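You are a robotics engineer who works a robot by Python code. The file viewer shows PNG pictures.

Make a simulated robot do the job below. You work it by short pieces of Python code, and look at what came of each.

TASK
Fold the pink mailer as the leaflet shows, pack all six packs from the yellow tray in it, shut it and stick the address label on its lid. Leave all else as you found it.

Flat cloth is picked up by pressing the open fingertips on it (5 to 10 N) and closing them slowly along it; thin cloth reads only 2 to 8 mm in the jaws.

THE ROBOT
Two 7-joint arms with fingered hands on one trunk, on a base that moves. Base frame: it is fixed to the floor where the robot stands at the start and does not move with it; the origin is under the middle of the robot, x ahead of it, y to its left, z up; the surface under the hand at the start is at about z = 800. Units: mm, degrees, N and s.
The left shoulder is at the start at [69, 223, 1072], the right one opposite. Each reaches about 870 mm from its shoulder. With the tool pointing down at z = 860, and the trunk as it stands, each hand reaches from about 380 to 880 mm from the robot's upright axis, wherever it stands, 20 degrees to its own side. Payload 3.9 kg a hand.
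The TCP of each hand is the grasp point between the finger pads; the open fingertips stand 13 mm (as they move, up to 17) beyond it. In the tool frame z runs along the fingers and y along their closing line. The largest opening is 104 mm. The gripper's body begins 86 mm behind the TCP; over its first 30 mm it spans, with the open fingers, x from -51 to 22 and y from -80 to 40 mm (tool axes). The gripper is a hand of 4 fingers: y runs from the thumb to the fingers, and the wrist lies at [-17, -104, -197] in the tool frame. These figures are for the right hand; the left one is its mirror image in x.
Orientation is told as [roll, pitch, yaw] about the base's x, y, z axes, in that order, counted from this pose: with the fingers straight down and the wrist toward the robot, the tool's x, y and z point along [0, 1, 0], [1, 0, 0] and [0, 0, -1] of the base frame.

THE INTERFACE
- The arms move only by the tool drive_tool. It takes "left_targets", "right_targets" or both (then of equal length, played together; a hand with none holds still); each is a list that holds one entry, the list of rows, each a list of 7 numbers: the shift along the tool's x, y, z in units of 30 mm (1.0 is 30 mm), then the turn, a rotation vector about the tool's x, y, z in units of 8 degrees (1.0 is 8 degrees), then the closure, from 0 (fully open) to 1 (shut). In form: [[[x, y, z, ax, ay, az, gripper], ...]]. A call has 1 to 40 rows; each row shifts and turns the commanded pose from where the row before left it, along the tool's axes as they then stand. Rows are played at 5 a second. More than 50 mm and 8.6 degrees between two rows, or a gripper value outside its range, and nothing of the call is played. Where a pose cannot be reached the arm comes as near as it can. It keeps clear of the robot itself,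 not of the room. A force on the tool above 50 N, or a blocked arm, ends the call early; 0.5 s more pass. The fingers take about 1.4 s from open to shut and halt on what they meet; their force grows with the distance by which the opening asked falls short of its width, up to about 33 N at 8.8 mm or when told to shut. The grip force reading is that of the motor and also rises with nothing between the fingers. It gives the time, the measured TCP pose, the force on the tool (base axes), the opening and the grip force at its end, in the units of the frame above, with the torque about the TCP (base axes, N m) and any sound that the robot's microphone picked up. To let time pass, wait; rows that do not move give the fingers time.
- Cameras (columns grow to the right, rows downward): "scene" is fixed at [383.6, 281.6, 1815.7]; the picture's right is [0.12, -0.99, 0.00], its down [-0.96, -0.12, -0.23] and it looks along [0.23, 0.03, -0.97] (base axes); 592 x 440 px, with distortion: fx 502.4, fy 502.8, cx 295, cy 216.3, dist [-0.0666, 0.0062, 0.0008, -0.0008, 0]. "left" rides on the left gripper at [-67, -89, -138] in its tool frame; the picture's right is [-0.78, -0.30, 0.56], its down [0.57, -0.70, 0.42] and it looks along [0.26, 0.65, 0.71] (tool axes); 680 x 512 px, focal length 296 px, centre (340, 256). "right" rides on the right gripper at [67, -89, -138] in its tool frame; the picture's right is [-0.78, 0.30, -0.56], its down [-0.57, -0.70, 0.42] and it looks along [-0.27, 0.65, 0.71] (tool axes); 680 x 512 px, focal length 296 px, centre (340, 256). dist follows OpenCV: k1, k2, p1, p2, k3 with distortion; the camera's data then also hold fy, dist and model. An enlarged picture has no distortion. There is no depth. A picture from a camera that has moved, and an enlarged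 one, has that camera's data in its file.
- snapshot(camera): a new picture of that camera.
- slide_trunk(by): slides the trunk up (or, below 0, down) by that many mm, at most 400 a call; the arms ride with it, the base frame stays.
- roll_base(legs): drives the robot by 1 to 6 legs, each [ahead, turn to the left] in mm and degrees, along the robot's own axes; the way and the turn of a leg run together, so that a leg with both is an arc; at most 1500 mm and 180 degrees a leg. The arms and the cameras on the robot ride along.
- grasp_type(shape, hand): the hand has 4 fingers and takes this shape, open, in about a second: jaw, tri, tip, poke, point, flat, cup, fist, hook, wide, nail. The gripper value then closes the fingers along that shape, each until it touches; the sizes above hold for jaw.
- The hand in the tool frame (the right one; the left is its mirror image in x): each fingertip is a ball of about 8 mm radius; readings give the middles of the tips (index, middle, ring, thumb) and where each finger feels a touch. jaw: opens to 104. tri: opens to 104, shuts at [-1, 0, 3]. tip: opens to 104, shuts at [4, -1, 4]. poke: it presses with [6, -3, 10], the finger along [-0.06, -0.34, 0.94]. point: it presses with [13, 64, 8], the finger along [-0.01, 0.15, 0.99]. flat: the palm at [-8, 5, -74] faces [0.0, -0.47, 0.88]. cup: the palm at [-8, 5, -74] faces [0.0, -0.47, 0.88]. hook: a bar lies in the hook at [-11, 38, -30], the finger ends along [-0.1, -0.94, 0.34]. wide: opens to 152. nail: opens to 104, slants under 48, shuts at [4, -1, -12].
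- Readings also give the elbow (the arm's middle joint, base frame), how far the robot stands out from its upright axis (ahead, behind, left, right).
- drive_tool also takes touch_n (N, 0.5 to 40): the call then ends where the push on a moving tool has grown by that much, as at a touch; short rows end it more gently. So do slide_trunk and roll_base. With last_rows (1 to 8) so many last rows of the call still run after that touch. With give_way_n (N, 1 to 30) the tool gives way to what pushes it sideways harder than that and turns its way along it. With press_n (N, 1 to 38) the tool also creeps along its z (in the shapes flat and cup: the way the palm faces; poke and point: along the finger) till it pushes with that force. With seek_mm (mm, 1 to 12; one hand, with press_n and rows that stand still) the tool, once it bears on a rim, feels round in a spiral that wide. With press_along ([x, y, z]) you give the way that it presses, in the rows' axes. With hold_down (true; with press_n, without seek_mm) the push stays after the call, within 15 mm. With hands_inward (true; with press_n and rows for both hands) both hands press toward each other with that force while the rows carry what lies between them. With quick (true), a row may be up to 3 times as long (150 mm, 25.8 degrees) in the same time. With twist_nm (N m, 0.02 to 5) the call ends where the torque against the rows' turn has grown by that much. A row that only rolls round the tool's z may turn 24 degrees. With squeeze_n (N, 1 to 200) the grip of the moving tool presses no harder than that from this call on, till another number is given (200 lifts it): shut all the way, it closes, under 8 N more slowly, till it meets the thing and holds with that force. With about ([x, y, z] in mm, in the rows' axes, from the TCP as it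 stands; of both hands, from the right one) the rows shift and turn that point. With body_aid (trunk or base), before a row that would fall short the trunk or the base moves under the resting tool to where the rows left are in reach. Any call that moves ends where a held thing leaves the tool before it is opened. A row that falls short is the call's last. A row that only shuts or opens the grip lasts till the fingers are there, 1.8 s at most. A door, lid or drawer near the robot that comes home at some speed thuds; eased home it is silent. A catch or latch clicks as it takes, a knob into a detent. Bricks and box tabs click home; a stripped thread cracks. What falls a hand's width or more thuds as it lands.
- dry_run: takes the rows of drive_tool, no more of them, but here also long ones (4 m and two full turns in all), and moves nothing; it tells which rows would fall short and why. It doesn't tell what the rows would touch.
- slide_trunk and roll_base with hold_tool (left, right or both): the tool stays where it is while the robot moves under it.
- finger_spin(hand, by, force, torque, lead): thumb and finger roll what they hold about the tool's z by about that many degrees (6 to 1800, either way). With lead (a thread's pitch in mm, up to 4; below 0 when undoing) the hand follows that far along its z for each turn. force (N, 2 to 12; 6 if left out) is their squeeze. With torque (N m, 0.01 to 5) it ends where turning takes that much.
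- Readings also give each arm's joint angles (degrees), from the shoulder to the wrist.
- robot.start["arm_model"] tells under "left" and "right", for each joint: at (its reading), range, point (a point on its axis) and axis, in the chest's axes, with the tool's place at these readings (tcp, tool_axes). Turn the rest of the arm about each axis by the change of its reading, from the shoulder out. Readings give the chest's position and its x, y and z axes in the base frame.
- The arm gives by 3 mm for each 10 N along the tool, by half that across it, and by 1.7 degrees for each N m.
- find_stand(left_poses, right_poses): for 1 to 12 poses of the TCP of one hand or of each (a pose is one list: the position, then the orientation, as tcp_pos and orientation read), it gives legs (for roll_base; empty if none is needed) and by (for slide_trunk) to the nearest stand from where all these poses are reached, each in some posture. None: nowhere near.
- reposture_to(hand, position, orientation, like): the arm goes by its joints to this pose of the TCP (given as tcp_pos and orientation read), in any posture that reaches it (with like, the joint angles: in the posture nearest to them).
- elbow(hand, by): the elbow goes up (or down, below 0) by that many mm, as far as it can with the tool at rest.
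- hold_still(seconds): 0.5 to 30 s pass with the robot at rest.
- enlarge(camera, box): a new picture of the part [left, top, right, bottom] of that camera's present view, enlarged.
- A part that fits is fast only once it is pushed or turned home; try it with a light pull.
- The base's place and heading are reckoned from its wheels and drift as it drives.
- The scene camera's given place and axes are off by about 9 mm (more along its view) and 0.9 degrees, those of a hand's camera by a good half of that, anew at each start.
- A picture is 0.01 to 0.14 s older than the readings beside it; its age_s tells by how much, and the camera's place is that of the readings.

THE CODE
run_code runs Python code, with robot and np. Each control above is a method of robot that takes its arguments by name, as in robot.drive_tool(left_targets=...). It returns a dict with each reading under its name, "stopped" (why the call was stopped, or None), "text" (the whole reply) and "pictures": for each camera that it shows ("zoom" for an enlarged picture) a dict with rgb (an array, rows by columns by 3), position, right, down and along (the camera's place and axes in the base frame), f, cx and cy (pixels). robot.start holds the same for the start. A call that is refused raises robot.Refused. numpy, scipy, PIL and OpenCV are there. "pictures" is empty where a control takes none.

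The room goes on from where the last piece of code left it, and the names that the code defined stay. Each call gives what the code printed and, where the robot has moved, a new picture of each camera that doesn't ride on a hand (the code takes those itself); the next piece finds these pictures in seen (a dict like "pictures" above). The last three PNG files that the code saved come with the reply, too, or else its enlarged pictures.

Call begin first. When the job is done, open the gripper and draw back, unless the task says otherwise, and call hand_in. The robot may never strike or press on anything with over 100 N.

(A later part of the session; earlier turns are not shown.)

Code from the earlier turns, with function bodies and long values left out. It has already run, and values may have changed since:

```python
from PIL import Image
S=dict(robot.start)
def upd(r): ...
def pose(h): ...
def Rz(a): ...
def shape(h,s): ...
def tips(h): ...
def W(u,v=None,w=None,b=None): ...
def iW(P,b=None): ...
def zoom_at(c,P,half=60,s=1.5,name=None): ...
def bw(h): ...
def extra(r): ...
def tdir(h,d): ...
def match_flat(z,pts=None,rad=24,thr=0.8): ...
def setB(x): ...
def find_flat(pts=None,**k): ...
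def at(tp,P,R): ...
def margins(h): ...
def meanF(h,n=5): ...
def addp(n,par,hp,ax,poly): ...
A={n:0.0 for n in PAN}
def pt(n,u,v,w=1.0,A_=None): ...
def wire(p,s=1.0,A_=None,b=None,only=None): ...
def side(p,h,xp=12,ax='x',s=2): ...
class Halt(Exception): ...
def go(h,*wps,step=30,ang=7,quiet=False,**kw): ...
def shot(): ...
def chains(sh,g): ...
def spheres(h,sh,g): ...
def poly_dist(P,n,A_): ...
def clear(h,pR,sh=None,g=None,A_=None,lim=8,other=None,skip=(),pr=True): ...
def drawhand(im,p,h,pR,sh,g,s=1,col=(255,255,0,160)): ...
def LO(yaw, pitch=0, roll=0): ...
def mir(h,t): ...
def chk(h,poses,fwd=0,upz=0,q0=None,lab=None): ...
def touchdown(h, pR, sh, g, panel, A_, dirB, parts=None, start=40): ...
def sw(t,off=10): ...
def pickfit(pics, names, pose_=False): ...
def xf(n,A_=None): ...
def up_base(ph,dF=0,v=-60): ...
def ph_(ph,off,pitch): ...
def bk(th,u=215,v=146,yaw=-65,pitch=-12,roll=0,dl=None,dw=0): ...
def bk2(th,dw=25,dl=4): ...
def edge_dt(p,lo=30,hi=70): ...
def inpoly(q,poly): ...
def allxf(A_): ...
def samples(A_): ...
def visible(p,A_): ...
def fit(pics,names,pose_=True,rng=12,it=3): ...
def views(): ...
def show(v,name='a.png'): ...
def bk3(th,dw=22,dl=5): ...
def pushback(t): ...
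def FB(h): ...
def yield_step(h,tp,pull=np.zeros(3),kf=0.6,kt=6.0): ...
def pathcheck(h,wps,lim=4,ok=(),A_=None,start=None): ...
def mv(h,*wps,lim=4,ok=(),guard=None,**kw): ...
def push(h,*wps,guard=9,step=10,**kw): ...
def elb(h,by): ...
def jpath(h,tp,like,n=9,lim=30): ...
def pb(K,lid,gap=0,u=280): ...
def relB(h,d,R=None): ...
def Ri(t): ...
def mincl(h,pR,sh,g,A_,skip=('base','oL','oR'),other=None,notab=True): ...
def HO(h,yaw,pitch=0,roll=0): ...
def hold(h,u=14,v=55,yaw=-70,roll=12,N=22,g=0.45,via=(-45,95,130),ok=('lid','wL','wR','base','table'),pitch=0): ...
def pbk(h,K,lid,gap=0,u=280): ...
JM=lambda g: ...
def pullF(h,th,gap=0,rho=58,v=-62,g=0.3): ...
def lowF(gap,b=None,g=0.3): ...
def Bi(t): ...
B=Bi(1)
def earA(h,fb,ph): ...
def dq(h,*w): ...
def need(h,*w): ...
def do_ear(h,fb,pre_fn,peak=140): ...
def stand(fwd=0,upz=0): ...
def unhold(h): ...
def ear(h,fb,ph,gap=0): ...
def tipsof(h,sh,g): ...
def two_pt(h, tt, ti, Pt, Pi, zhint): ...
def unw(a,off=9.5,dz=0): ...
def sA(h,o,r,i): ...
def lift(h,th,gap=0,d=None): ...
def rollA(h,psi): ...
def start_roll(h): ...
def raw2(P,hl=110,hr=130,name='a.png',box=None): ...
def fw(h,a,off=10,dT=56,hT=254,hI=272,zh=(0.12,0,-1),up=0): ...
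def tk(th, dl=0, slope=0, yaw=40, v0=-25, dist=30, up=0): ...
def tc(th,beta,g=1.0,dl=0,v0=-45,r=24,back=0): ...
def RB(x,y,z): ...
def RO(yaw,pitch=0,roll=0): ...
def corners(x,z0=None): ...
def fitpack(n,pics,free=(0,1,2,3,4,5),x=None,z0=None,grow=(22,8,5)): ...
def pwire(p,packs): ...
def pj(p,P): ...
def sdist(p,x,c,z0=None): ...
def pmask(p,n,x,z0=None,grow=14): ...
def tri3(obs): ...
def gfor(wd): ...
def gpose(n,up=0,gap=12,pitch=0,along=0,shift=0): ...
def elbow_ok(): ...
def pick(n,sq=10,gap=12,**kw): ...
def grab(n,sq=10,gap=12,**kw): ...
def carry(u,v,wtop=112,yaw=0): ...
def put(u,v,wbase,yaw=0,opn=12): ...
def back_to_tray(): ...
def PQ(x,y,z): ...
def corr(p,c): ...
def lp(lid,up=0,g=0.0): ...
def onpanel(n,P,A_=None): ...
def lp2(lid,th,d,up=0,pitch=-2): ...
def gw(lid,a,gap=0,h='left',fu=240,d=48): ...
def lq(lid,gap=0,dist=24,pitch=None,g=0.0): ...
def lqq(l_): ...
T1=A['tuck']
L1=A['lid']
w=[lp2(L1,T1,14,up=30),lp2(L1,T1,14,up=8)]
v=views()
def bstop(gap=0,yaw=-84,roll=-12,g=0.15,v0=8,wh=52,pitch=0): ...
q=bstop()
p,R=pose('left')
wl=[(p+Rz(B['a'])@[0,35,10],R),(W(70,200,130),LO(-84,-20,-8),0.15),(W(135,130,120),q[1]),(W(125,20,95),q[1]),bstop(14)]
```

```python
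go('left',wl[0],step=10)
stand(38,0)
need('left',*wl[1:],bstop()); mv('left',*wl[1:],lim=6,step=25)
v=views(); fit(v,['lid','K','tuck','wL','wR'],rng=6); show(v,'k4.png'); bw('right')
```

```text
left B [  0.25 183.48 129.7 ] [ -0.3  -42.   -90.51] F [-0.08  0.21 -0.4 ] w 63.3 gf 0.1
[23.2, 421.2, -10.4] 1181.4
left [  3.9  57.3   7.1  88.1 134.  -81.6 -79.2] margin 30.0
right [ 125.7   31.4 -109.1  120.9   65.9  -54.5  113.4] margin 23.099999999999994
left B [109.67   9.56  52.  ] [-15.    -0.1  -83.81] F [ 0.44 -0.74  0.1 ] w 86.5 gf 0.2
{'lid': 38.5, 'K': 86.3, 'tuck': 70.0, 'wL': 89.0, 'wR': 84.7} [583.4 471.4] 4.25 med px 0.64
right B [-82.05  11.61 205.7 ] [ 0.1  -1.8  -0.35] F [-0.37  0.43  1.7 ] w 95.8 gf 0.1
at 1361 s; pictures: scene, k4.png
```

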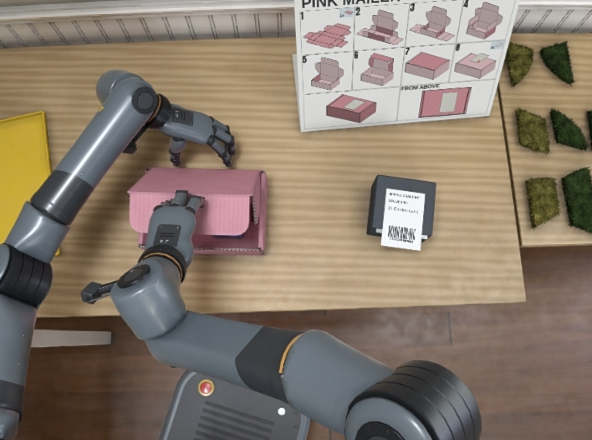

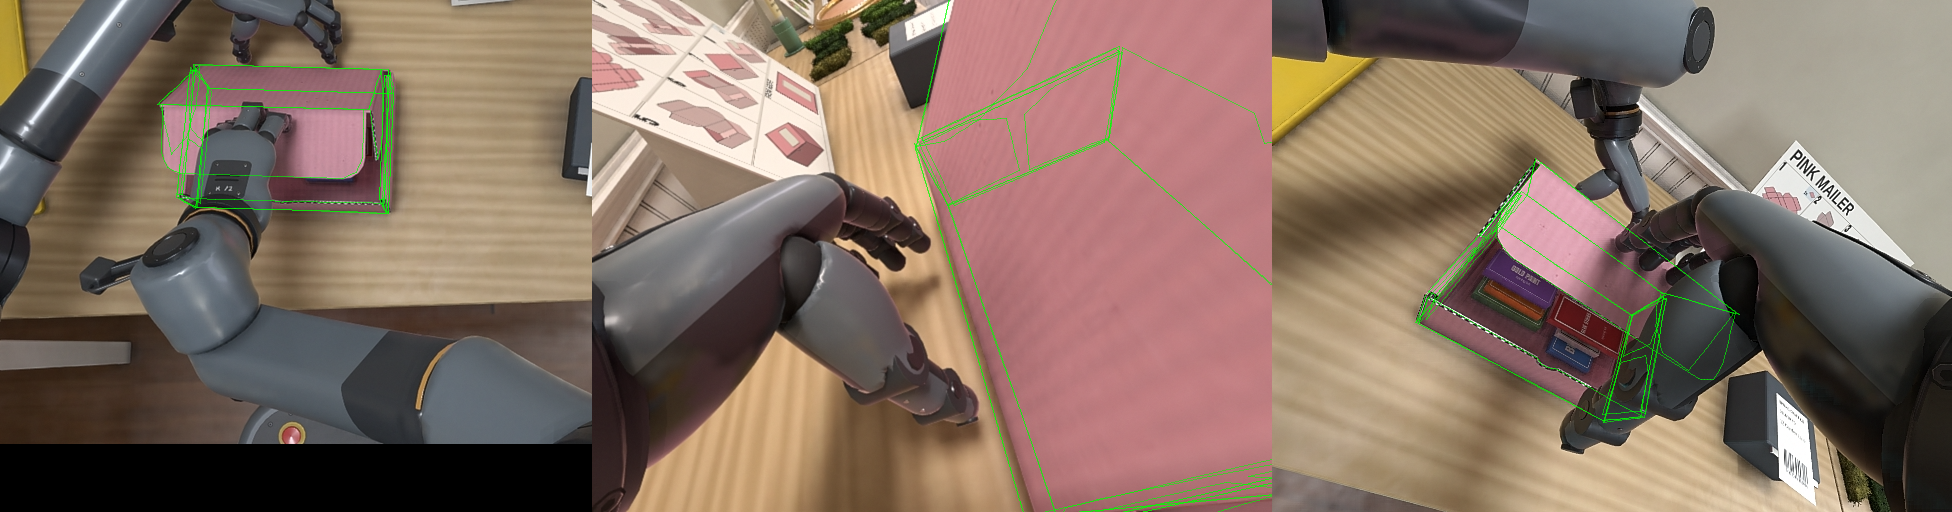

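```python
r=go('left',bstop(-1.0),touch_n=2,step=3); print(S['left_touch'])
dT=onpanel('tuck',tips('right')[1]); print(dT.round(1)); T1=72
d0=dT[0]-301
push('right',lp2(44,T1+2,d0,pitch=-4),lp2(52,T1+2,d0-1,pitch=-8),guard=6,step=4); print(meanF('right').round(1),FB('left'))
A.update(lid=52,tuck=T1+2)
v=views(); fit(v,['lid','K','tuck','wL','wR'],rng=6); show(v,'k5.png'); print(onpanel('tuck',tips('right')[1]).round(1))
```

```text
STOPPED stopped in row 6 (left hand): the force on the tool changed by as much as was asked; the commanded pose now lies on the row's line, as far along as the tool got
left B [96.39 13.68 51.8 ] [-14.8   -0.1  -83.95] F [0.73 0.35 0.  ] w 86.5 gf 0.2
[[-18.5, 51.0, 5.2], None, None, [-6.8, -53.9, 4.4]]
[317.7   0.1 -10.6]
right B [-107.77    9.71  171.2 ] [-0.   -8.    0.35] F [-2.7  0.1  3.4] w 96.3 gf 0.0
[-2.1  0.   3.5] [ 3.77 -0.48  1.  ]
{'lid': 51.6, 'K': 87.4, 'tuck': 76.9, 'wL': 86.6, 'wR': 84.3} [584.  470.5] 4.38 med px 0.59
[313.7   0.6  -9.9]
at 1371 s; pictures: scene, k5.png
```

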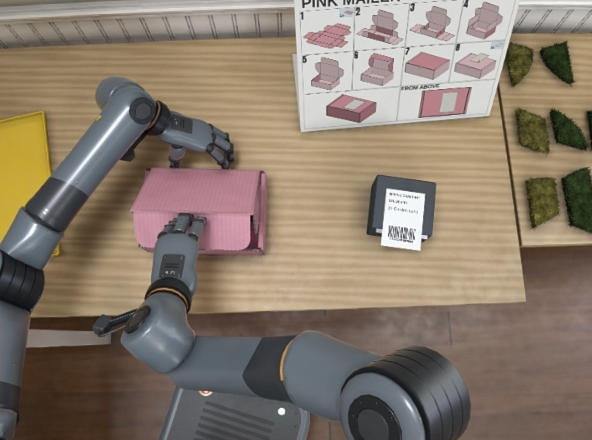

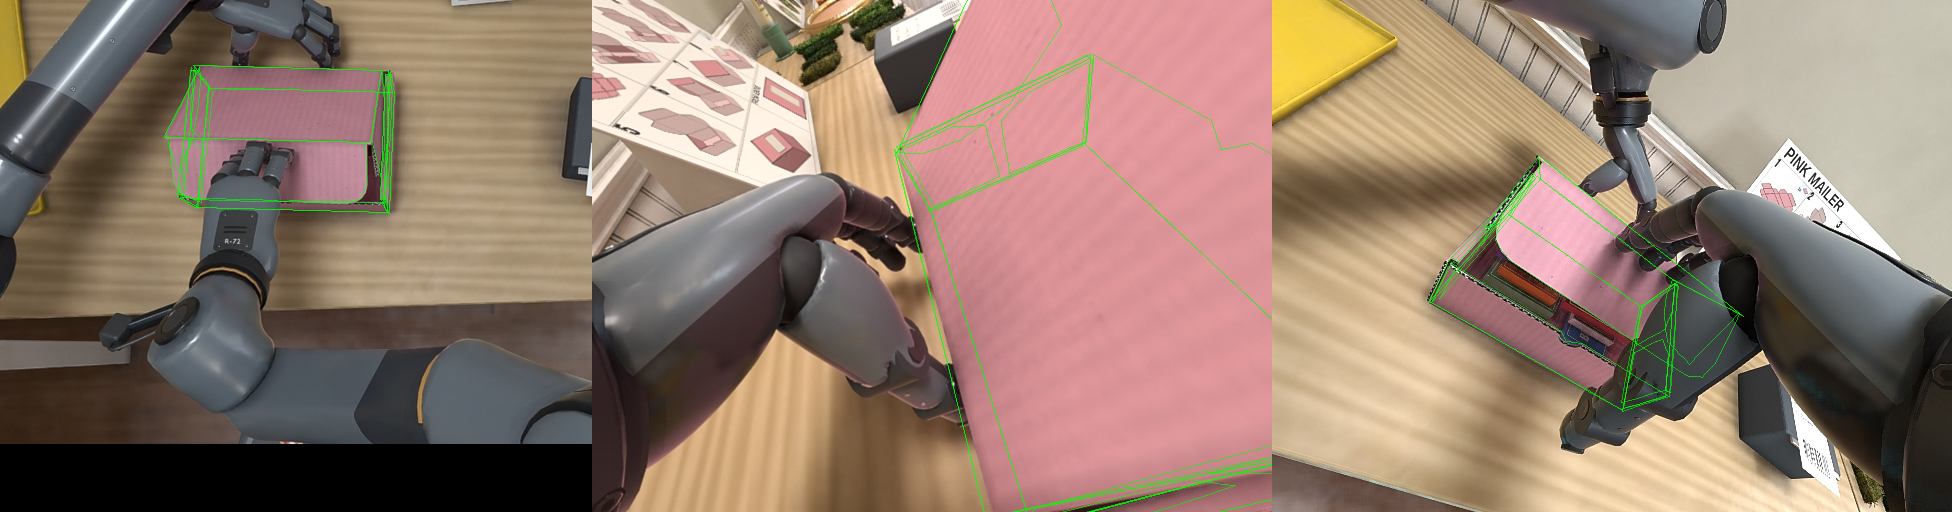

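```python
def cg(lid,th,df=38,dt=43,v0=8):
    A_={**A,'lid':lid,'tuck':th}
    Pm=pt('lid',301-df,v0-11,1-9.7,A_); Pt=pt('tuck',301+dt,v0,1-10,A_)
    d=np.hypot(*(Pm-Pt)[[0,2]]); g=float(np.clip((120-d)/103,0,1)); tt_,_,tm=tipsof('right','jaw',g)
    pitch=-np.degrees(np.arctan2(Pm[2]-Pt[2],Pm[0]-Pt[0]))-np.degrees(np.arctan2(tm[2]-tt_[2],tm[1]-tt_[1]))
    R=HO('right',0,pitch); p,R=at(tm,W(Pm),R); return (p,R,g)
def fing(P,pitch,g):
    return at(tipsof('right','jaw',g)[2],W(P),HO('right',0,pitch))+(g,)
L1=A['lid']
for l_,th in((L1,50),(L1,66),(58,85),(62,102),(67,102),(72,102)):
    q=cg(l_,th); print(l_,th,iW(q[0]).round(),round(q[2],2),'pitch',round(np.degrees(np.arcsin(-(Rz(-B['a'])@q[1][:,1])[2]))),'tip',pt('tuck',368,0,1,{**A,'lid':l_,'tuck':th}).round(),end='')
    clear('right',q[:2],'jaw',q[2],{'lid':l_,'tuck':max(th,66)},lim=6,other=True)
print(pt('F',-152,50,1).round(1))
print(dq('right',*[cg(*x) for x in((L1,50),(L1,66),(58,85),(62,102),(72,102))]))
z=zoom_at('right',W(pt('tuck',360,85,1)),70); Image.fromarray(np.array(wire(z))).save('k6.png')
```

```text
51.63680285107006 50 [-37.   8. 170.] 0.37 pitch 14 tip [-99.   0. 163.]   middle2/lid:1 index2/lid:1 ring2/lid:4
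51.63680285107006 66 [-37.   8. 164.] 0.4 pitch 5 tip [-94.   0. 146.]   thumb2/tuck:1 middle2/lid:1 index2/lid:1 ring2/lid:4
58 85 [-43.   8. 144.] 0.46 pitch -12 tip [-86.   0. 109.]   thumb2/tuck:1 index2/lid:1 middle2/lid:1 ring2/lid:3
62 102 [-43.   8. 131.] 0.52 pitch -25 tip [-70.   0.  89.]   thumb2/tuck:1 index2/lid:1 middle2/lid:1 ring2/lid:3
67 102 [-47.   8. 120.] 0.52 pitch -30 tip [-71.   0.  75.]   thumb2/tuck:1 index2/lid:1 middle2/lid:1 ring2/lid:3
72 102 [-50.   8. 109.] 0.52 pitch -35 tip [-70.   0.  62.]   thumb2/tuck:1 index2/lid:1 middle2/lid:1 thumb2/F:2 ring2/lid:3
[-78.2  50.   76.5]
every row is in reach
at 1374 s; pictures: scene, k6.png
```

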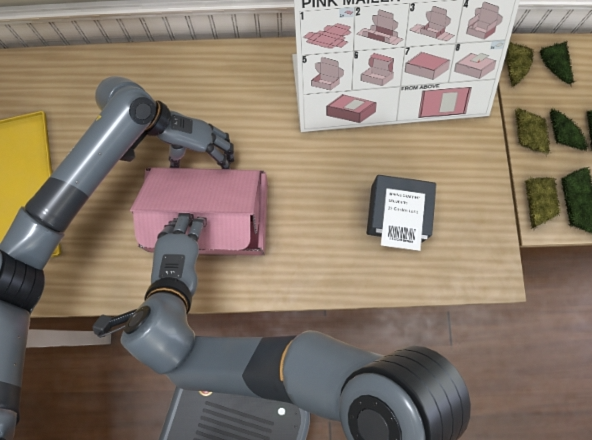

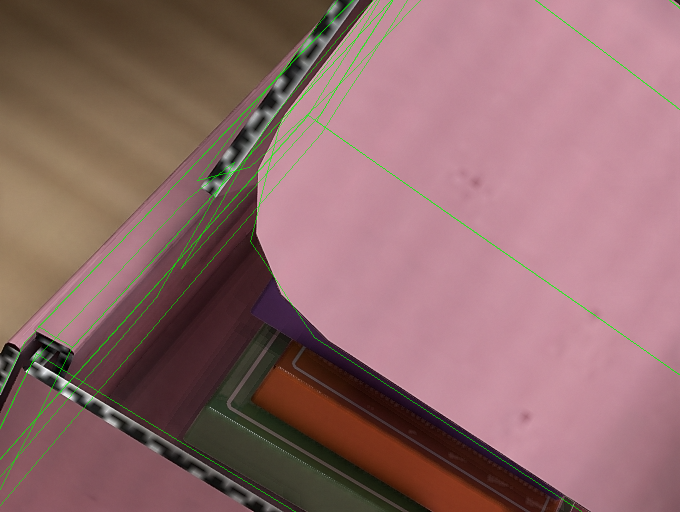

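```python
A_={**A,'tuck':68}
C=pt('lid',301,-3,1,A_); nl=-xf('lid',A_)[0][:,2]; nt=-xf('tuck',A_)[0][:,2]; nb=(nl+nt)/np.linalg.norm(nl+nt)
w=[fing(C+nt*10.2,-6,0),fing(C+nb*10.2,-3,0),fing(C+nl*10,0,0),fing(pt('lid',301-20,-3,1-9.7,A_),3,0),fing(pt('lid',301-38,-3,1-9.7,A_),5,0.1)]
push('right',*w,guard=7,step=4); print(meanF('right').round(1),S['right_touch'],FB('left'))
push('right',cg(L1,60),guard=6,step=4); print(S['right_touch'])
A['tuck']=66
v=views(); fit(v,['lid','K','tuck','F'],rng=6); show(v,'k7.png')
print(onpanel('lid',tips('right')[1]).round(1),onpanel('tuck',tips('right')[3]).round(1))
```

```text
STOPPED stopped in row 9 (right hand): the force on the tool changed by as much as was asked; the commanded pose now lies on the row's line, as far along as the tool got
right B [-93.47  10.62 189.2 ] [ 0.   -3.2  -0.28] F [-5.09  0.39  5.4 ] w 96.5 gf 0.2
Traceback (most recent call last):
  File "code219", line 4, in <module>
    push('right',*w,guard=7,step=4); print(meanF('right').round(1),S['right_touch'],FB('left'))
    ~~~~^^^^^^^^^^^^^^^^^^^^^^^^^^^
  File "code64", line 20, in push
    if r['stopped']: raise Halt('guard')
                     ^^^^^^^^^^^^^^^^^^^
Halt: guard
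at 1379 s; pictures: scene
```

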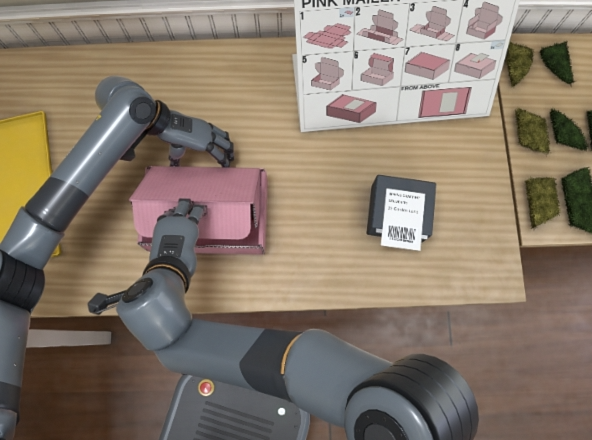

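```python
p,R=pose('right')
go('right',(p+Rz(B['a'])@[-3,0,12],R),(p+Rz(B['a'])@[5,0,45],R),(p+Rz(B['a'])@[15,0,75],R),step=6)
A.update(lid=35,tuck=66)
v=views(); fit(v,['lid','K','tuck','F','wL','wR'],rng=10); show(v,'k7.png'); print(FB('left'),S['left_touch'])
```

```text
right B [-74.07   9.84 262.  ] [ 0.   -2.6  -0.18] F [-0.58  0.34  0.6 ] w 92.6 gf 0.2
{'lid': 40.8, 'K': 86.5, 'tuck': 61.3, 'F': 90.7, 'wL': 83.4, 'wR': 87.1} [582.7 468.7] 5.37 med px 0.50
[-0.52 -0.15 -0.2 ] [[-18.3, 51.0, 5.1], None, None, [-7.2, -53.7, 4.1]]
at 1384 s; pictures: scene, k7.png
```

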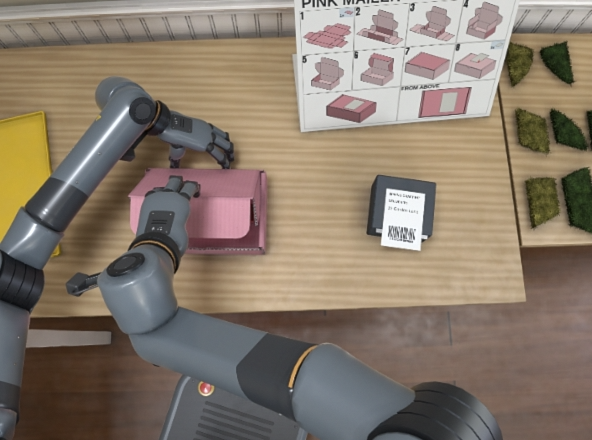

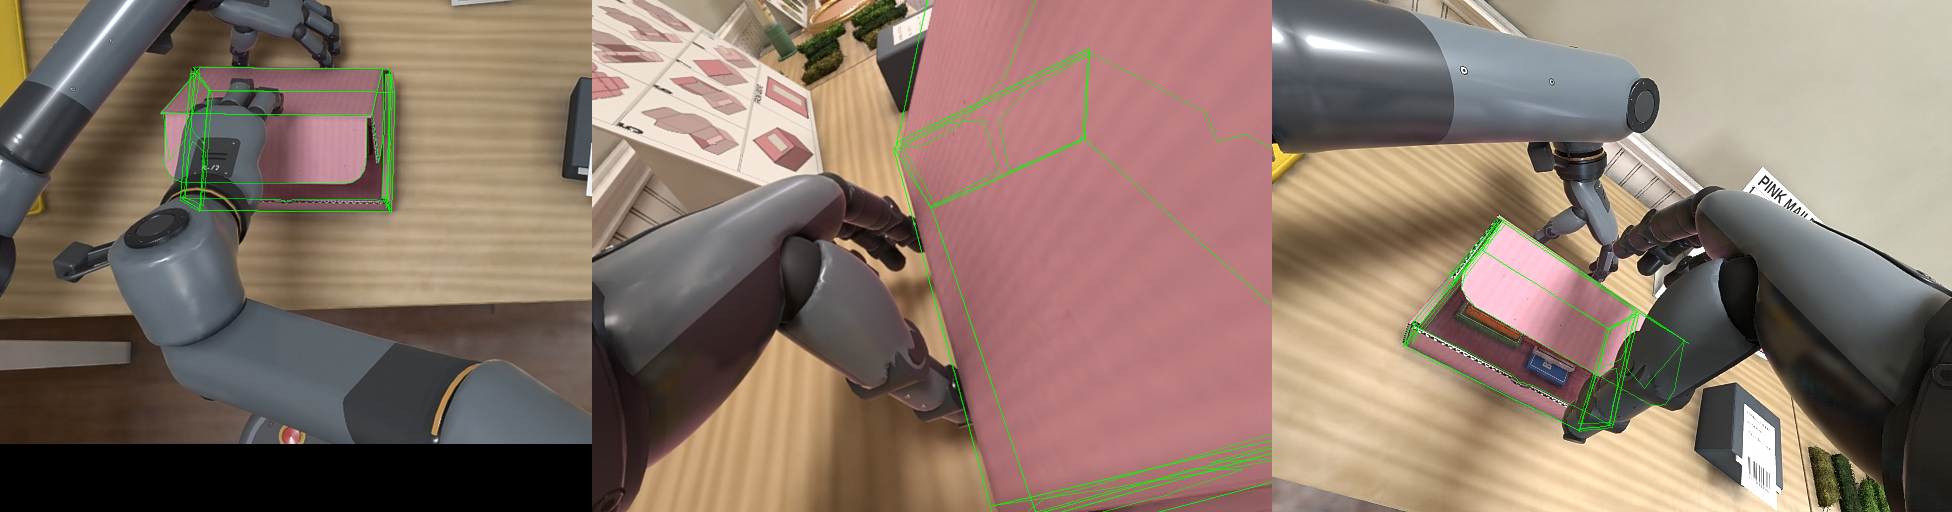

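```python
A['F']=87.5
fit(v,['lid','K','tuck','F'],rng=3); fit(v,['lid','K','tuck','F'],rng=2)
shape('right','jaw')
L1=A['lid']; T1=A['tuck']
q=cg(L1,T1-14); q=fing(pt('lid',301-38,-3,1-9.7),12,0.25)
nl=Rz(B['a'])@-xf('lid')[0][:,2]
w=[(q[0]+nl*15+[0,0,45],q[1],q[2]),(q[0]+nl*8,q[1],q[2])]
need('right',*w,q); mv('right',*w,lim=3,step=15)
def fl(lid,pitch,g,df=38): return fing(pt('lid',301-df,-3,1-9.7,{**A,'lid':lid}),pitch,g)
push('right',q,fl(46,9,0.25),fl(52,6,0.3),cg(57,T1-3),guard=6,step=4); print(meanF('right').round(1),S['right_touch'],FB('left'))
A['lid']=57
v=views(); fit(v,['lid','K','tuck','F'],rng=5); show(v,'k8.png')
print(onpanel('lid',tips('right')[1]).round(1),onpanel('tuck',tips('right')[3]).round(1))
```

```text
{'lid': 42.2, 'K': 86.0, 'tuck': 57.9, 'F': 87.6} [583.7 469. ] 5.54 med px 0.56
{'lid': 42.0, 'K': 86.3, 'tuck': 58.0, 'F': 87.0} [584.3 469. ] 5.56 med px 0.51
right jaw [[12.0, 59.3, 3.4], [-11.4, 59.6, 4.0], [-34.7, 60.3, -0.4], [0.2, -60.6, 1.0]] 101.0
PATH right {('thumb2', 'tuck'): -1}
Traceback (most recent call last):
  File "code221", line 8, in <module>
    need('right',*w,q); mv('right',*w,lim=3,step=15)
                        ~~^^^^^^^^^^^^^^^^^^^^^^^^^^
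  File "code64", line 15, in mv
    if w: print('PATH',h,{k:round(v) for k,v in w.items()}); raise Halt('path')
                                                             ^^^^^^^^^^^^^^^^^^
Halt: path
at 1385 s; pictures: scene
```

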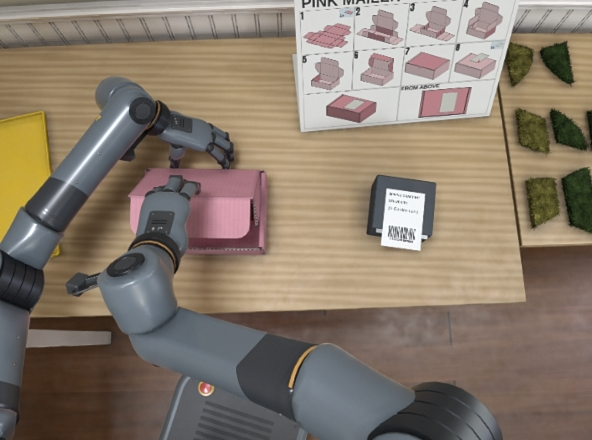

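```python
def fl(lid,pitch,g,df=38): return fing(pt('lid',301-df,-3,1-9.7,{**A,'lid':lid}),pitch,g)
q=fl(L1,19,0.25)
w=[(q[0]+nl*15+[0,0,45],q[1],q[2]),(q[0]+nl*8,q[1],q[2])]
need('right',*w,q); mv('right',*w,lim=3,step=15)
push('right',q,fl(47,15,0.27),fl(52,11,0.3),cg(57,T1-3),guard=6,step=4); print(meanF('right').round(1),S['right_touch'],FB('left'))
A['lid']=57
v=views(); fit(v,['lid','K','tuck','F'],rng=5); show(v,'k8.png')
print(onpanel('lid',tips('right')[1]).round(1),onpanel('tuck',tips('right')[3]).round(1))
```

```text
right B [-19.3    7.87 190.5 ] [ 0.3  19.4  -0.06] F [0.01 0.1  0.2 ] w 78.7 gf 0.1
right B [-40.3    9.92 160.3 ] [-0.4   6.6   0.34] F [-0.17  0.32  1.6 ] w 63.8 gf 4.0
[0.8 0.1 1. ] [[9.9, 32.4, 10.4], [-10.8, 36.8, 13.6], [-37.4, 32.1, 9.3], None] [0.13 0.29 0.3 ]
{'lid': 51.6, 'K': 89.7, 'tuck': 63.2, 'F': 84.4} [582.5 469.2] 5.87 med px 0.76
[260.4  -1.   -8.8] [337.5   9.6  -7.3]
at 1391 s; pictures: scene, k8.png
```

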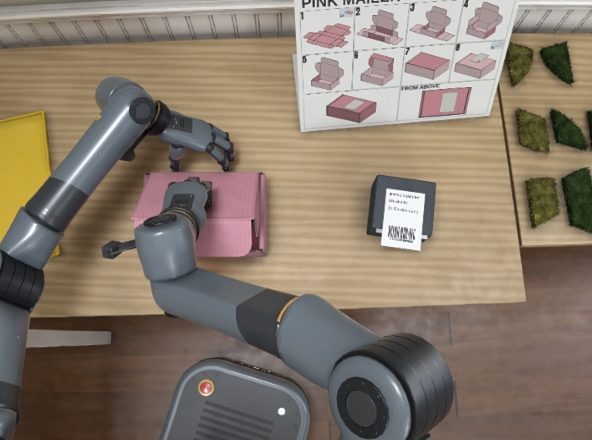

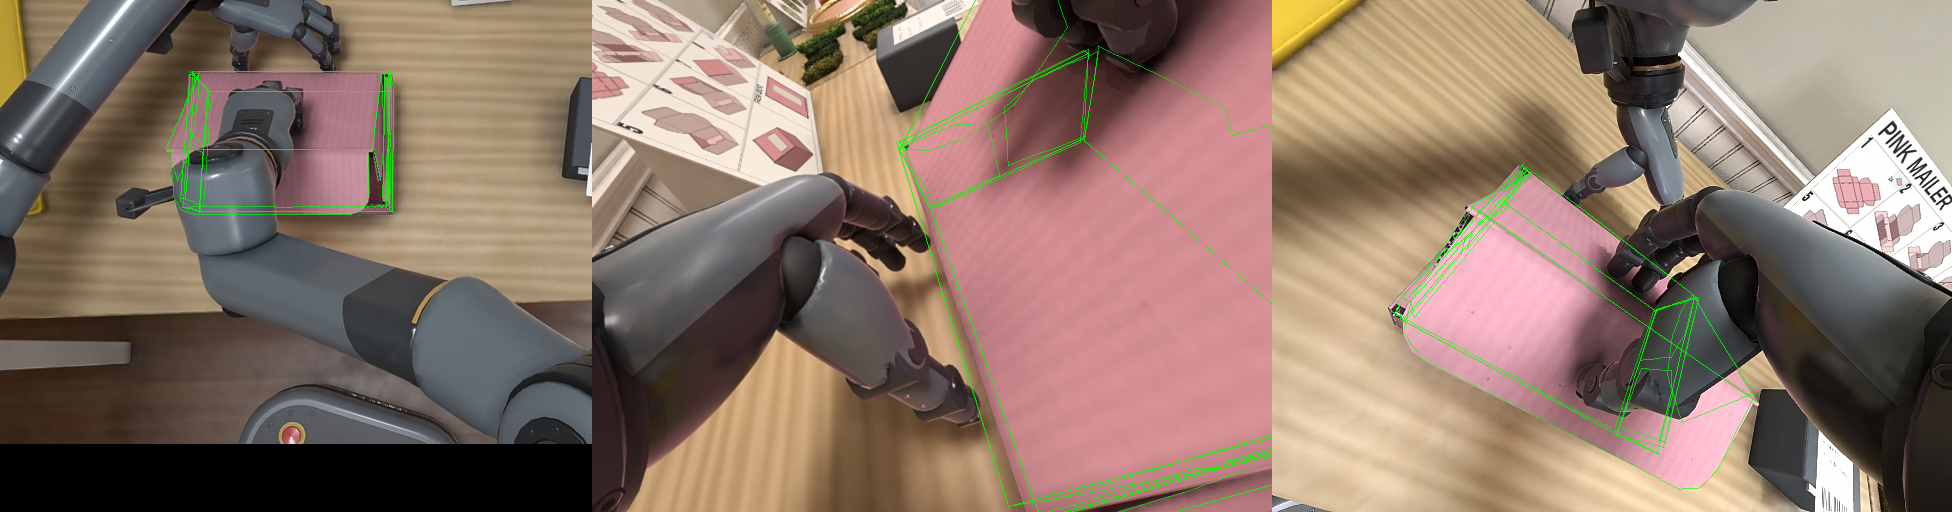

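```python
A.update(F=87,K=88); B['c']=np.array([584.,469.2]); B['a']=5.3
push('right',cg(55,70,df=40,dt=40),cg(57,85,df=40,dt=41),cg(60,100,df=40,dt=42),guard=8,step=3,ang=3); print(meanF('right').round(1),S['right_touch'],FB('left'))
A.update(lid=60,tuck=98)
v=views(); fit(v,['lid','K','tuck','F'],rng=5); show(v,'k9.png')
print(onpanel('lid',tips('right')[1]).round(1),onpanel('tuck',tips('right')[3]).round(1),'tip',pt('tuck',370,0,-0.5).round(1),'wall',pt('F',-152,50,2.5).round(1))
```

```text
right B [-43.44   7.04 135.3 ] [ -0.1 -20.3  -0. ] F [-3.01  1.08  1.2 ] w 54.0 gf 0.1
[-3.   0.4  1.7] [None, None, None, [-0.4, -30.8, 7.6]] [ 2.47 -0.43  0.2 ]
{'lid': 63.3, 'K': 87.7, 'tuck': 88.8, 'F': 87.1} [584.9 470.5] 6.11 med px 0.59
[263.1  -4.9 -13.2] [337.8   6.7  -6.8] tip [-87.3   0.   89.5] wall [-78.8  50.   76.5]
at 1395 s; pictures: scene, k9.png
```

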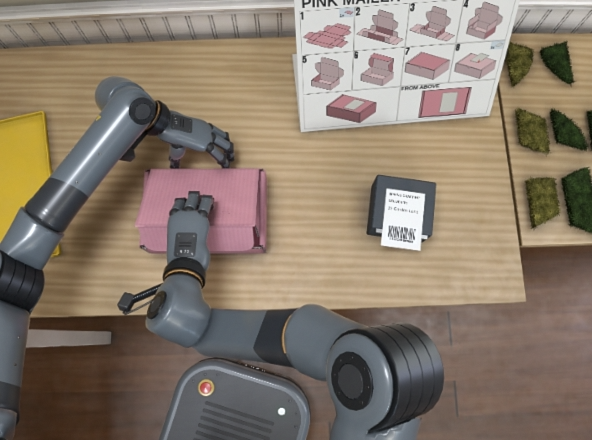

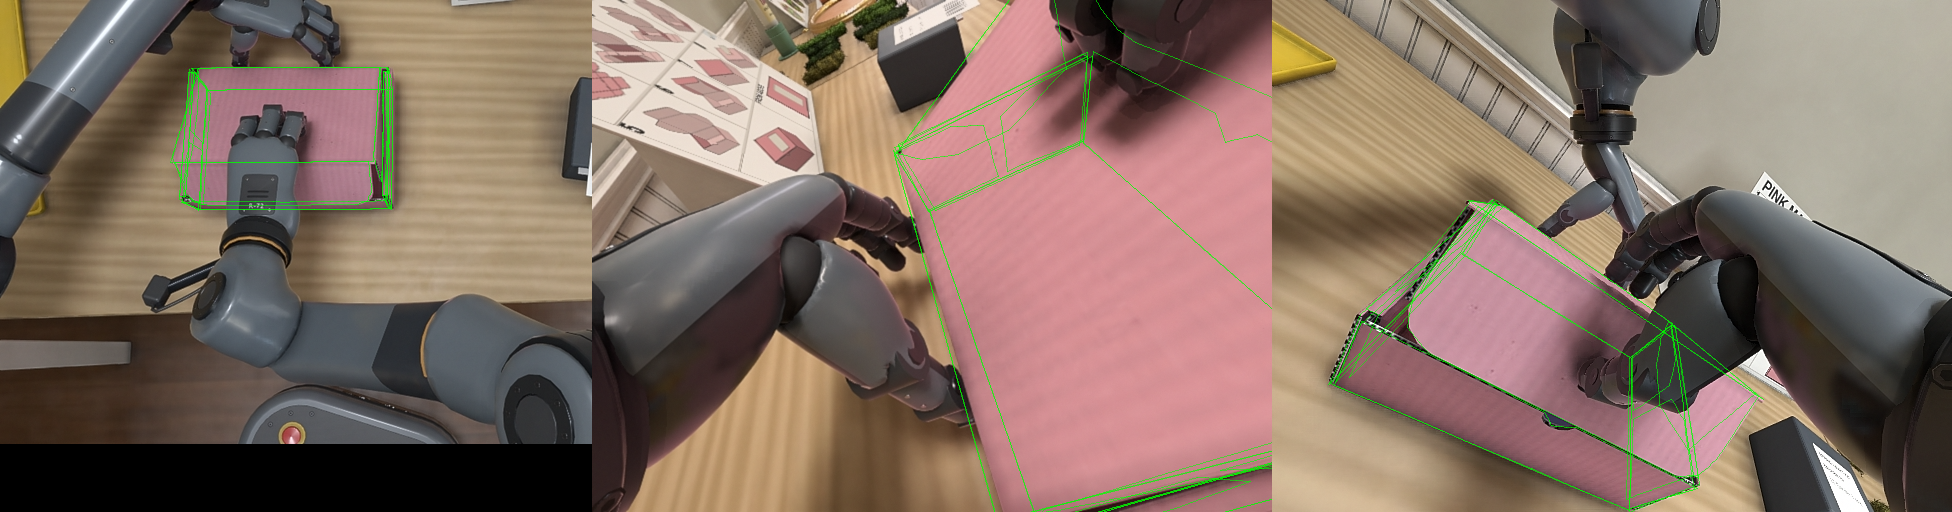

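```python
def thumb_to(lid,th,guard=6):
    m=onpanel('tuck',tips('right')[3]); P0=pt('tuck',*m); P1=pt('tuck',*m,{**A,'lid':lid,'tuck':th}); p,R=pose('right')
    print('move',(P1-P0).round(1)); push('right',(p+Rz(B['a'])@(P1-P0),R),guard=guard,step=2); A.update(lid=lid,tuck=th)
    print(meanF('right').round(1),S['right_touch'],FB('left'))
def look(name):
    v=views(); fit(v,['lid','K','tuck','F'],rng=4); show(v,name)
    print(onpanel('lid',tips('right')[1]).round(1),onpanel('tuck',tips('right')[3]).round(1),'tip',pt('tuck',370,0,-0.5).round(1),'wall',pt('F',-152,50,2.5).round(1))
thumb_to(62.5,102); look('l1.png')
```

```text
move [ 7.6  0.  -2.9]
right B [-36.78   7.69 133.8 ] [ -0.1  -20.3   -0.81] F [-5.28  0.46  2.4 ] w 51.4 gf 0.1
[-3.6  1.4  2. ] [None, None, None, [0.1, -29.2, 7.5]] [ 2.79 -0.2   0.2 ]
{'lid': 63.7, 'K': 87.5, 'tuck': 99.2, 'F': 87.8} [585.1 471.2] 5.76 med px 0.58
[255.8  -4.2 -16.1] [333.9   7.   -5.9] tip [-75.8   0.   83.4] wall [-77.9  50.   76.5]
at 1398 s; pictures: scene, l1.png
```

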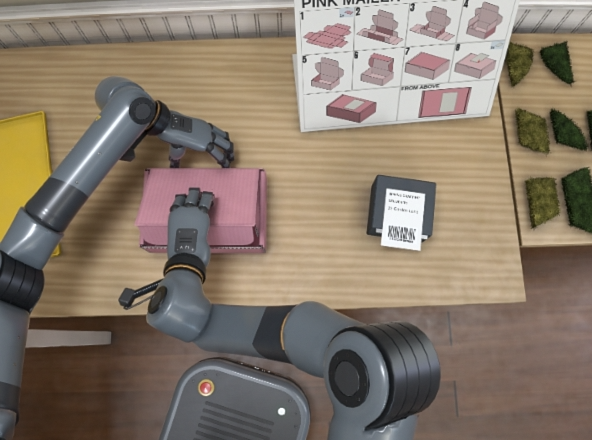

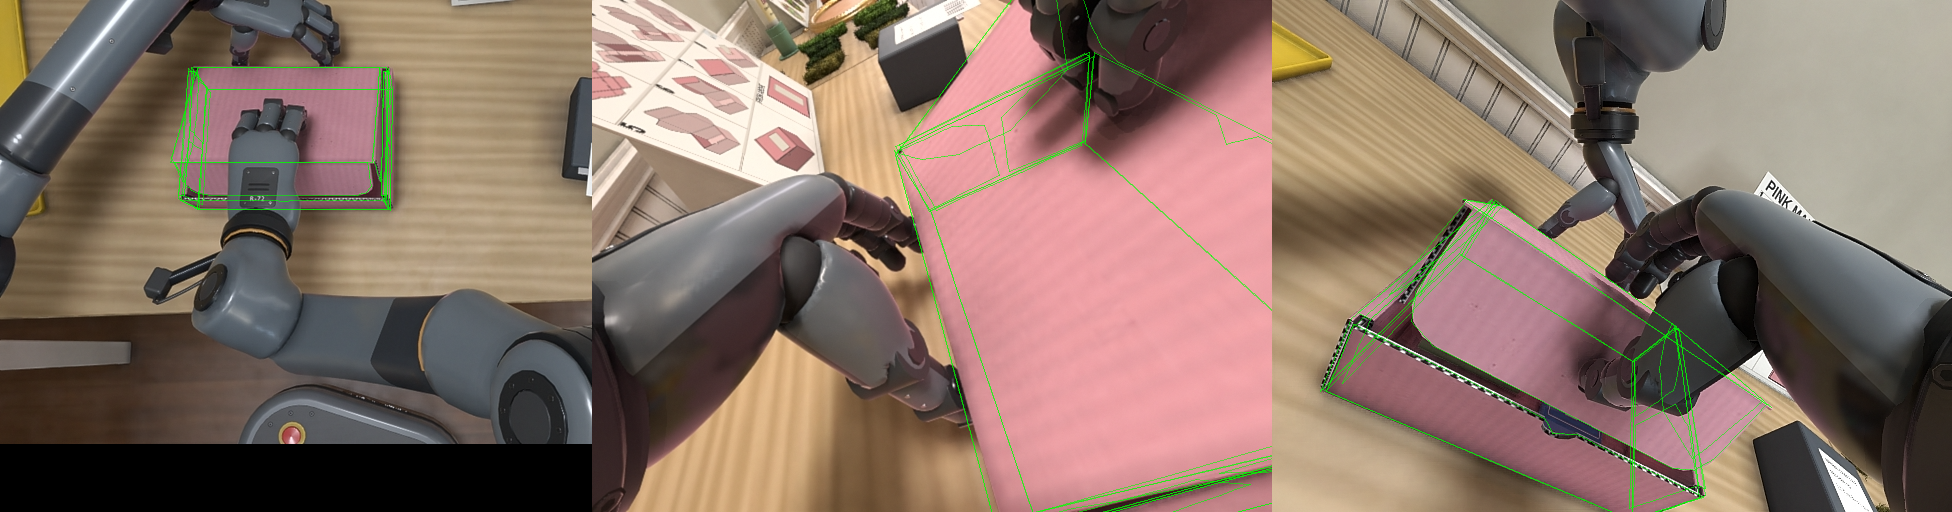

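```python
thumb_to(64.5,102.5); thumb_to(68,102); thumb_to(72,101.5); look('l2.png')
```

```text
move [ 1.1 -0.  -3.1]
right B [-36.69   6.58 130.2 ] [ -0.1  -20.3   -0.46] F [-2.85  0.69  1.3 ] w 51.1 gf 0.1
[-3.7  1.4  2.1] [None, None, None, [-0.5, -29.1, 7.0]] [ 2.38 -1.35  0.  ]
move [-2.4  0.  -8.9]
right B [-38.54   6.26 120.3 ] [ -0.1  -20.4   -0.56] F [-1.76  0.48  2.5 ] w 51.0 gf 0.1
[-2.6  1.5  1.8] [None, None, None, [-0.6, -29.0, 7.3]] [ 2.81 -0.08 -0.2 ]
move [ -2.    0.  -10.5]
right B [-39.64   6.27 111.3 ] [ -0.1  -20.7   -0.46] F [-3.73 -0.13  1.5 ] w 52.8 gf 0.1
[-3.8 -0.4  3.2] [None, [-11.0, 31.1, 13.4], None, [-0.2, -28.5, 6.7]] [ 2.46 -0.55 -0.8 ]
{'lid': 76.9, 'K': 87.1, 'tuck': 100.0, 'F': 87.4} [585.7 470.7] 5.9 med px 0.56
[247.2  -4.  -16.8] [322.5   7.   -4.1] tip [-72.    0.   48.7] wall [-78.4  50.   76.5]
at 1406 s; pictures: scene, l2.png
```

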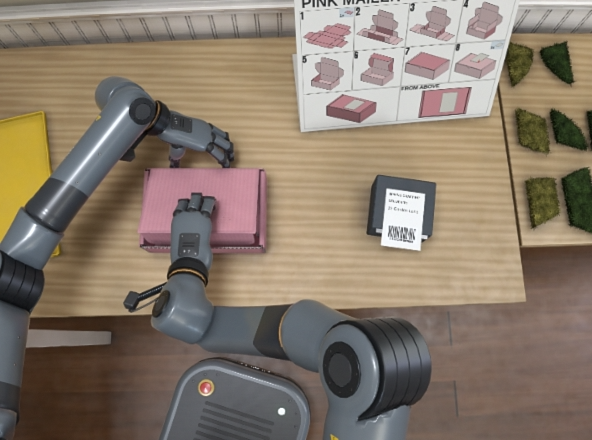

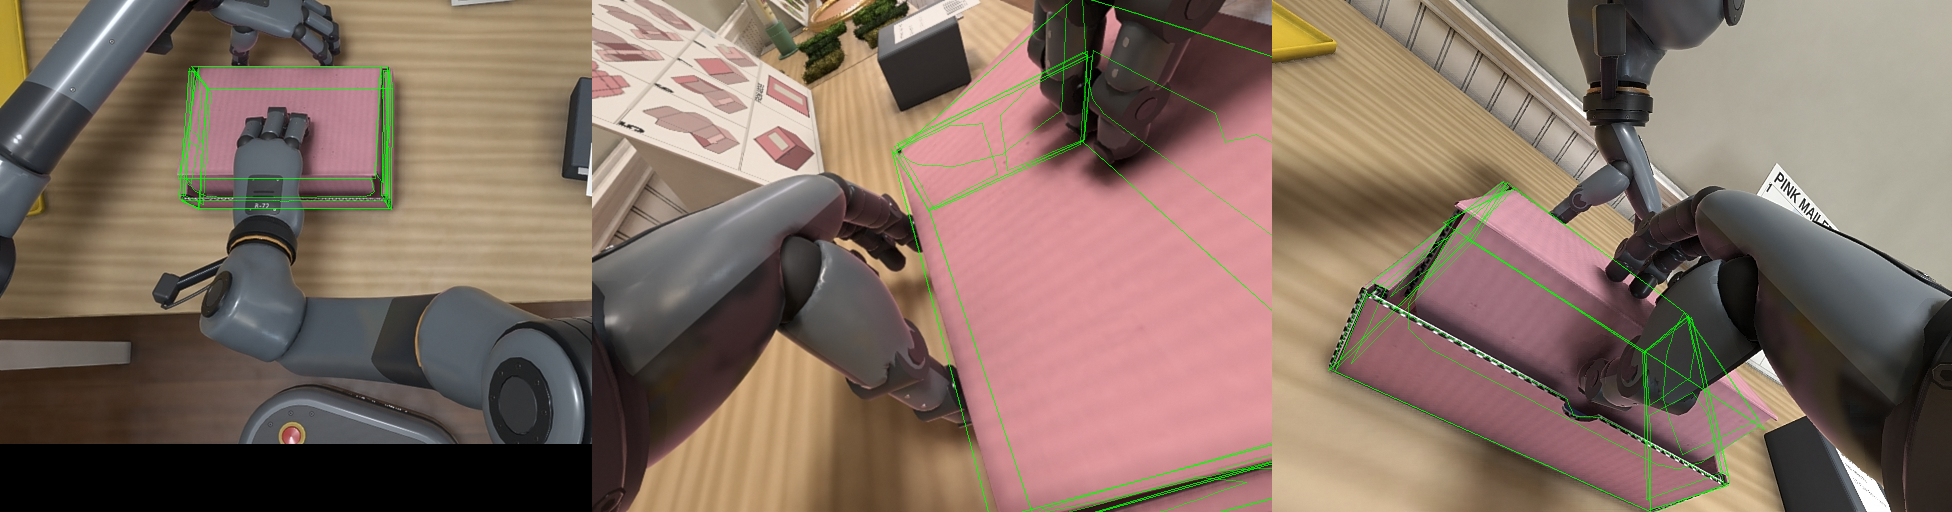

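```python
ls=np.arange(66,80,0.25); ws=[onpanel('lid',tips('right')[1],{**A,'lid':l_})[2] for l_ in ls]
l0=float(ls[np.argmin(np.abs(np.array(ws)+9.5))]); A['lid']=l0; df=301-onpanel('lid',tips('right')[1])[0]; print(l0,df)
push('right',fl(l0+1,-18,0.42,df),fl(l0+2,-15,0.3,df),fl(l0+4,-12,0.2,df),guard=7,step=2.5,ang=2); print(meanF('right').round(1),S['right_touch'],FB('left'))
push('right',fl(82,-9,0.2,df),fl(87,-7,0.2,df),guard=7,step=3,ang=2); print(meanF('right').round(1),S['right_touch'],FB('left'))
A.update(lid=87,tuck=92); look('l3.png')
```

```text
72.5 52.70440621399942
right B [-58.34   7.06 105.7 ] [  0.3 -12.4  -0.2] F [-0.76 -0.52  4.1 ] w 83.5 gf 0.1
[1.2 0.1 2.7] [[10.5, 45.4, 10.1], [-12.2, 49.9, 13.5], None, None] [ 0.08 -0.21 -0.5 ]
right B [-64.61   8.61  93.8 ] [ 0.  -6.8 -0.1] F [0.62 0.14 1.4 ] w 82.2 gf 0.1
[-0.1 -0.5  1.9] [None, [-11.1, 51.4, 12.2], None, None] [ 0.35 -1.44 -1.1 ]
{'lid': 90.4, 'K': 86.4, 'tuck': 88.5, 'F': 87.8} [583.8 469.7] 5.5 med px 0.72
[246.5  -1.9 -12.6] [304.8   8.6 -43.1] tip [-75.2   0.   15.5] wall [-77.9  50.   76.5]
at 1412 s; pictures: scene, l3.png
```

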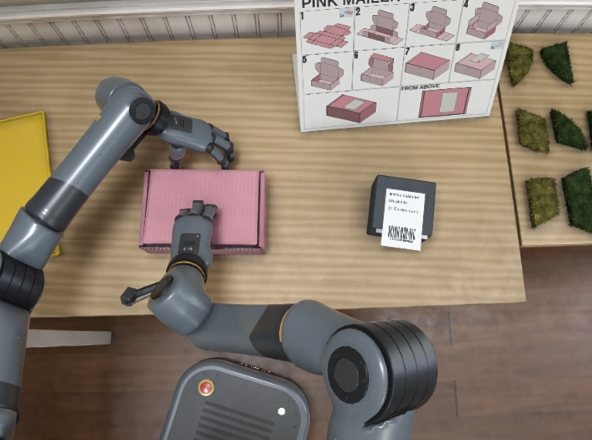

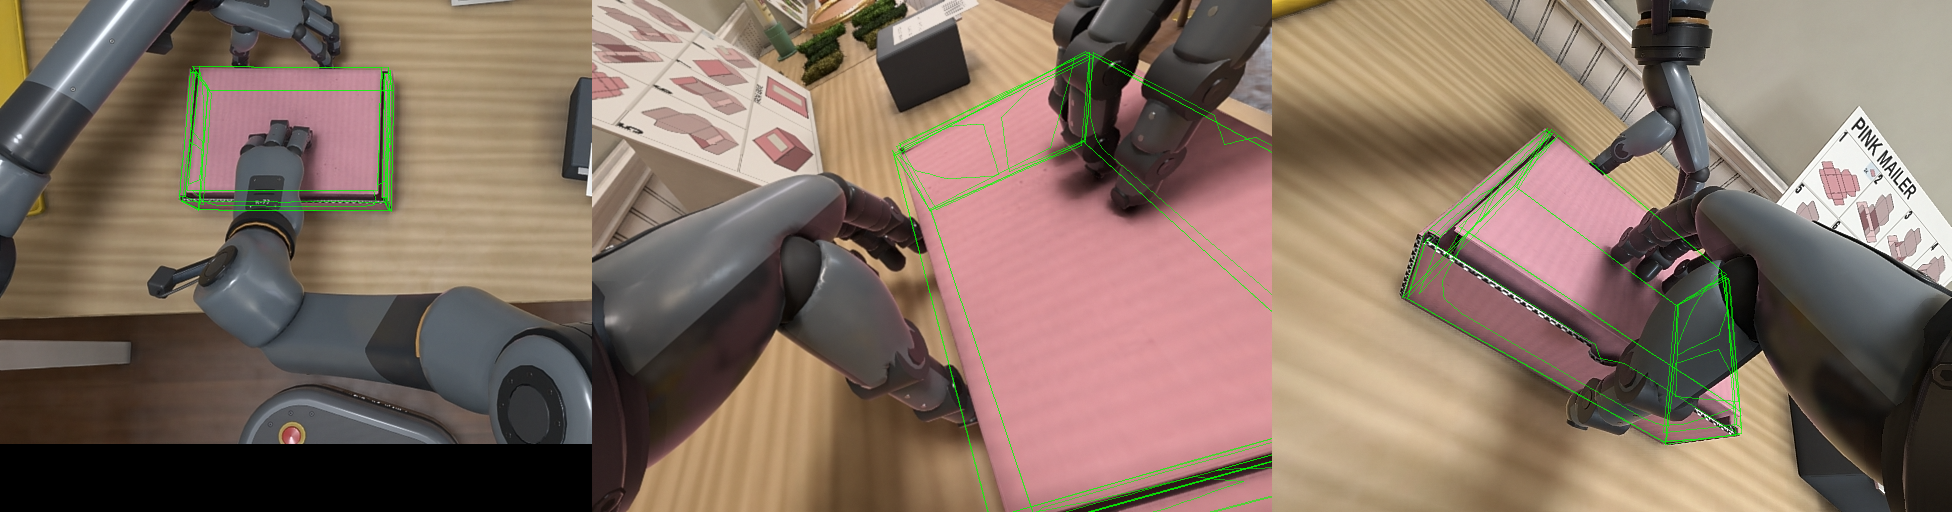

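```python
p,R=pose('right')
r=go('right',(p+Rz(B['a'])@[-0.5,0,-15],R),touch_n=5,step=1.5); print(iW(tips('right')).round(1),meanF('right').round(1))
r=upd(robot.hold_still(seconds=3)); extra(r)
a=zoom_at('right',W(-70,60,76),90)['rgb']
p,R=pose('right'); go('right',(p+[0,0,10],R),step=2,quiet=True); go('right',(p+[0,0,45],R),step=10)
r=upd(robot.hold_still(seconds=3)); extra(r)
b=zoom_at('right',W(-70,60,76),90)['rgb']; Image.fromarray(np.hstack([a,b])).save('l4.png')
A.update(lid=92,tuck=88); look('l5.png')
```

```text
STOPPED stopped in row 11 (right hand): the force on the tool changed by as much as was asked; the commanded pose now lies on the row's line, as far along as the tool got
right B [-63.7    8.34  81.7 ] [-0.1 -6.9  0.4] F [ 0.33 -0.74  2.3 ] w 82.3 gf 0.1
[[ -14.5   19.7   82.8]
 [ -13.4   -2.3   83.3]
 [ -14.4  -25.4   86.7]
 [-113.1    7.8   72.3]] [ 0.1 -0.7  3. ]
right B [-62.91  10.38 127.2 ] [ 0.  -6.8  0.4] F [-0.13 -0.29  0.  ] w 82.8 gf 0.0
{'lid': 88.0, 'K': 91.2, 'tuck': 102.1, 'F': 88.7} [583.2 468.4] 5.32 med px 0.61
[240.7   1.2 -51. ] [254.5  11.1 -28.6] tip [-62.5   0.   10.1] wall [-76.7  50.   76.5]
at 1425 s; pictures: scene, l4.png, l5.png
```

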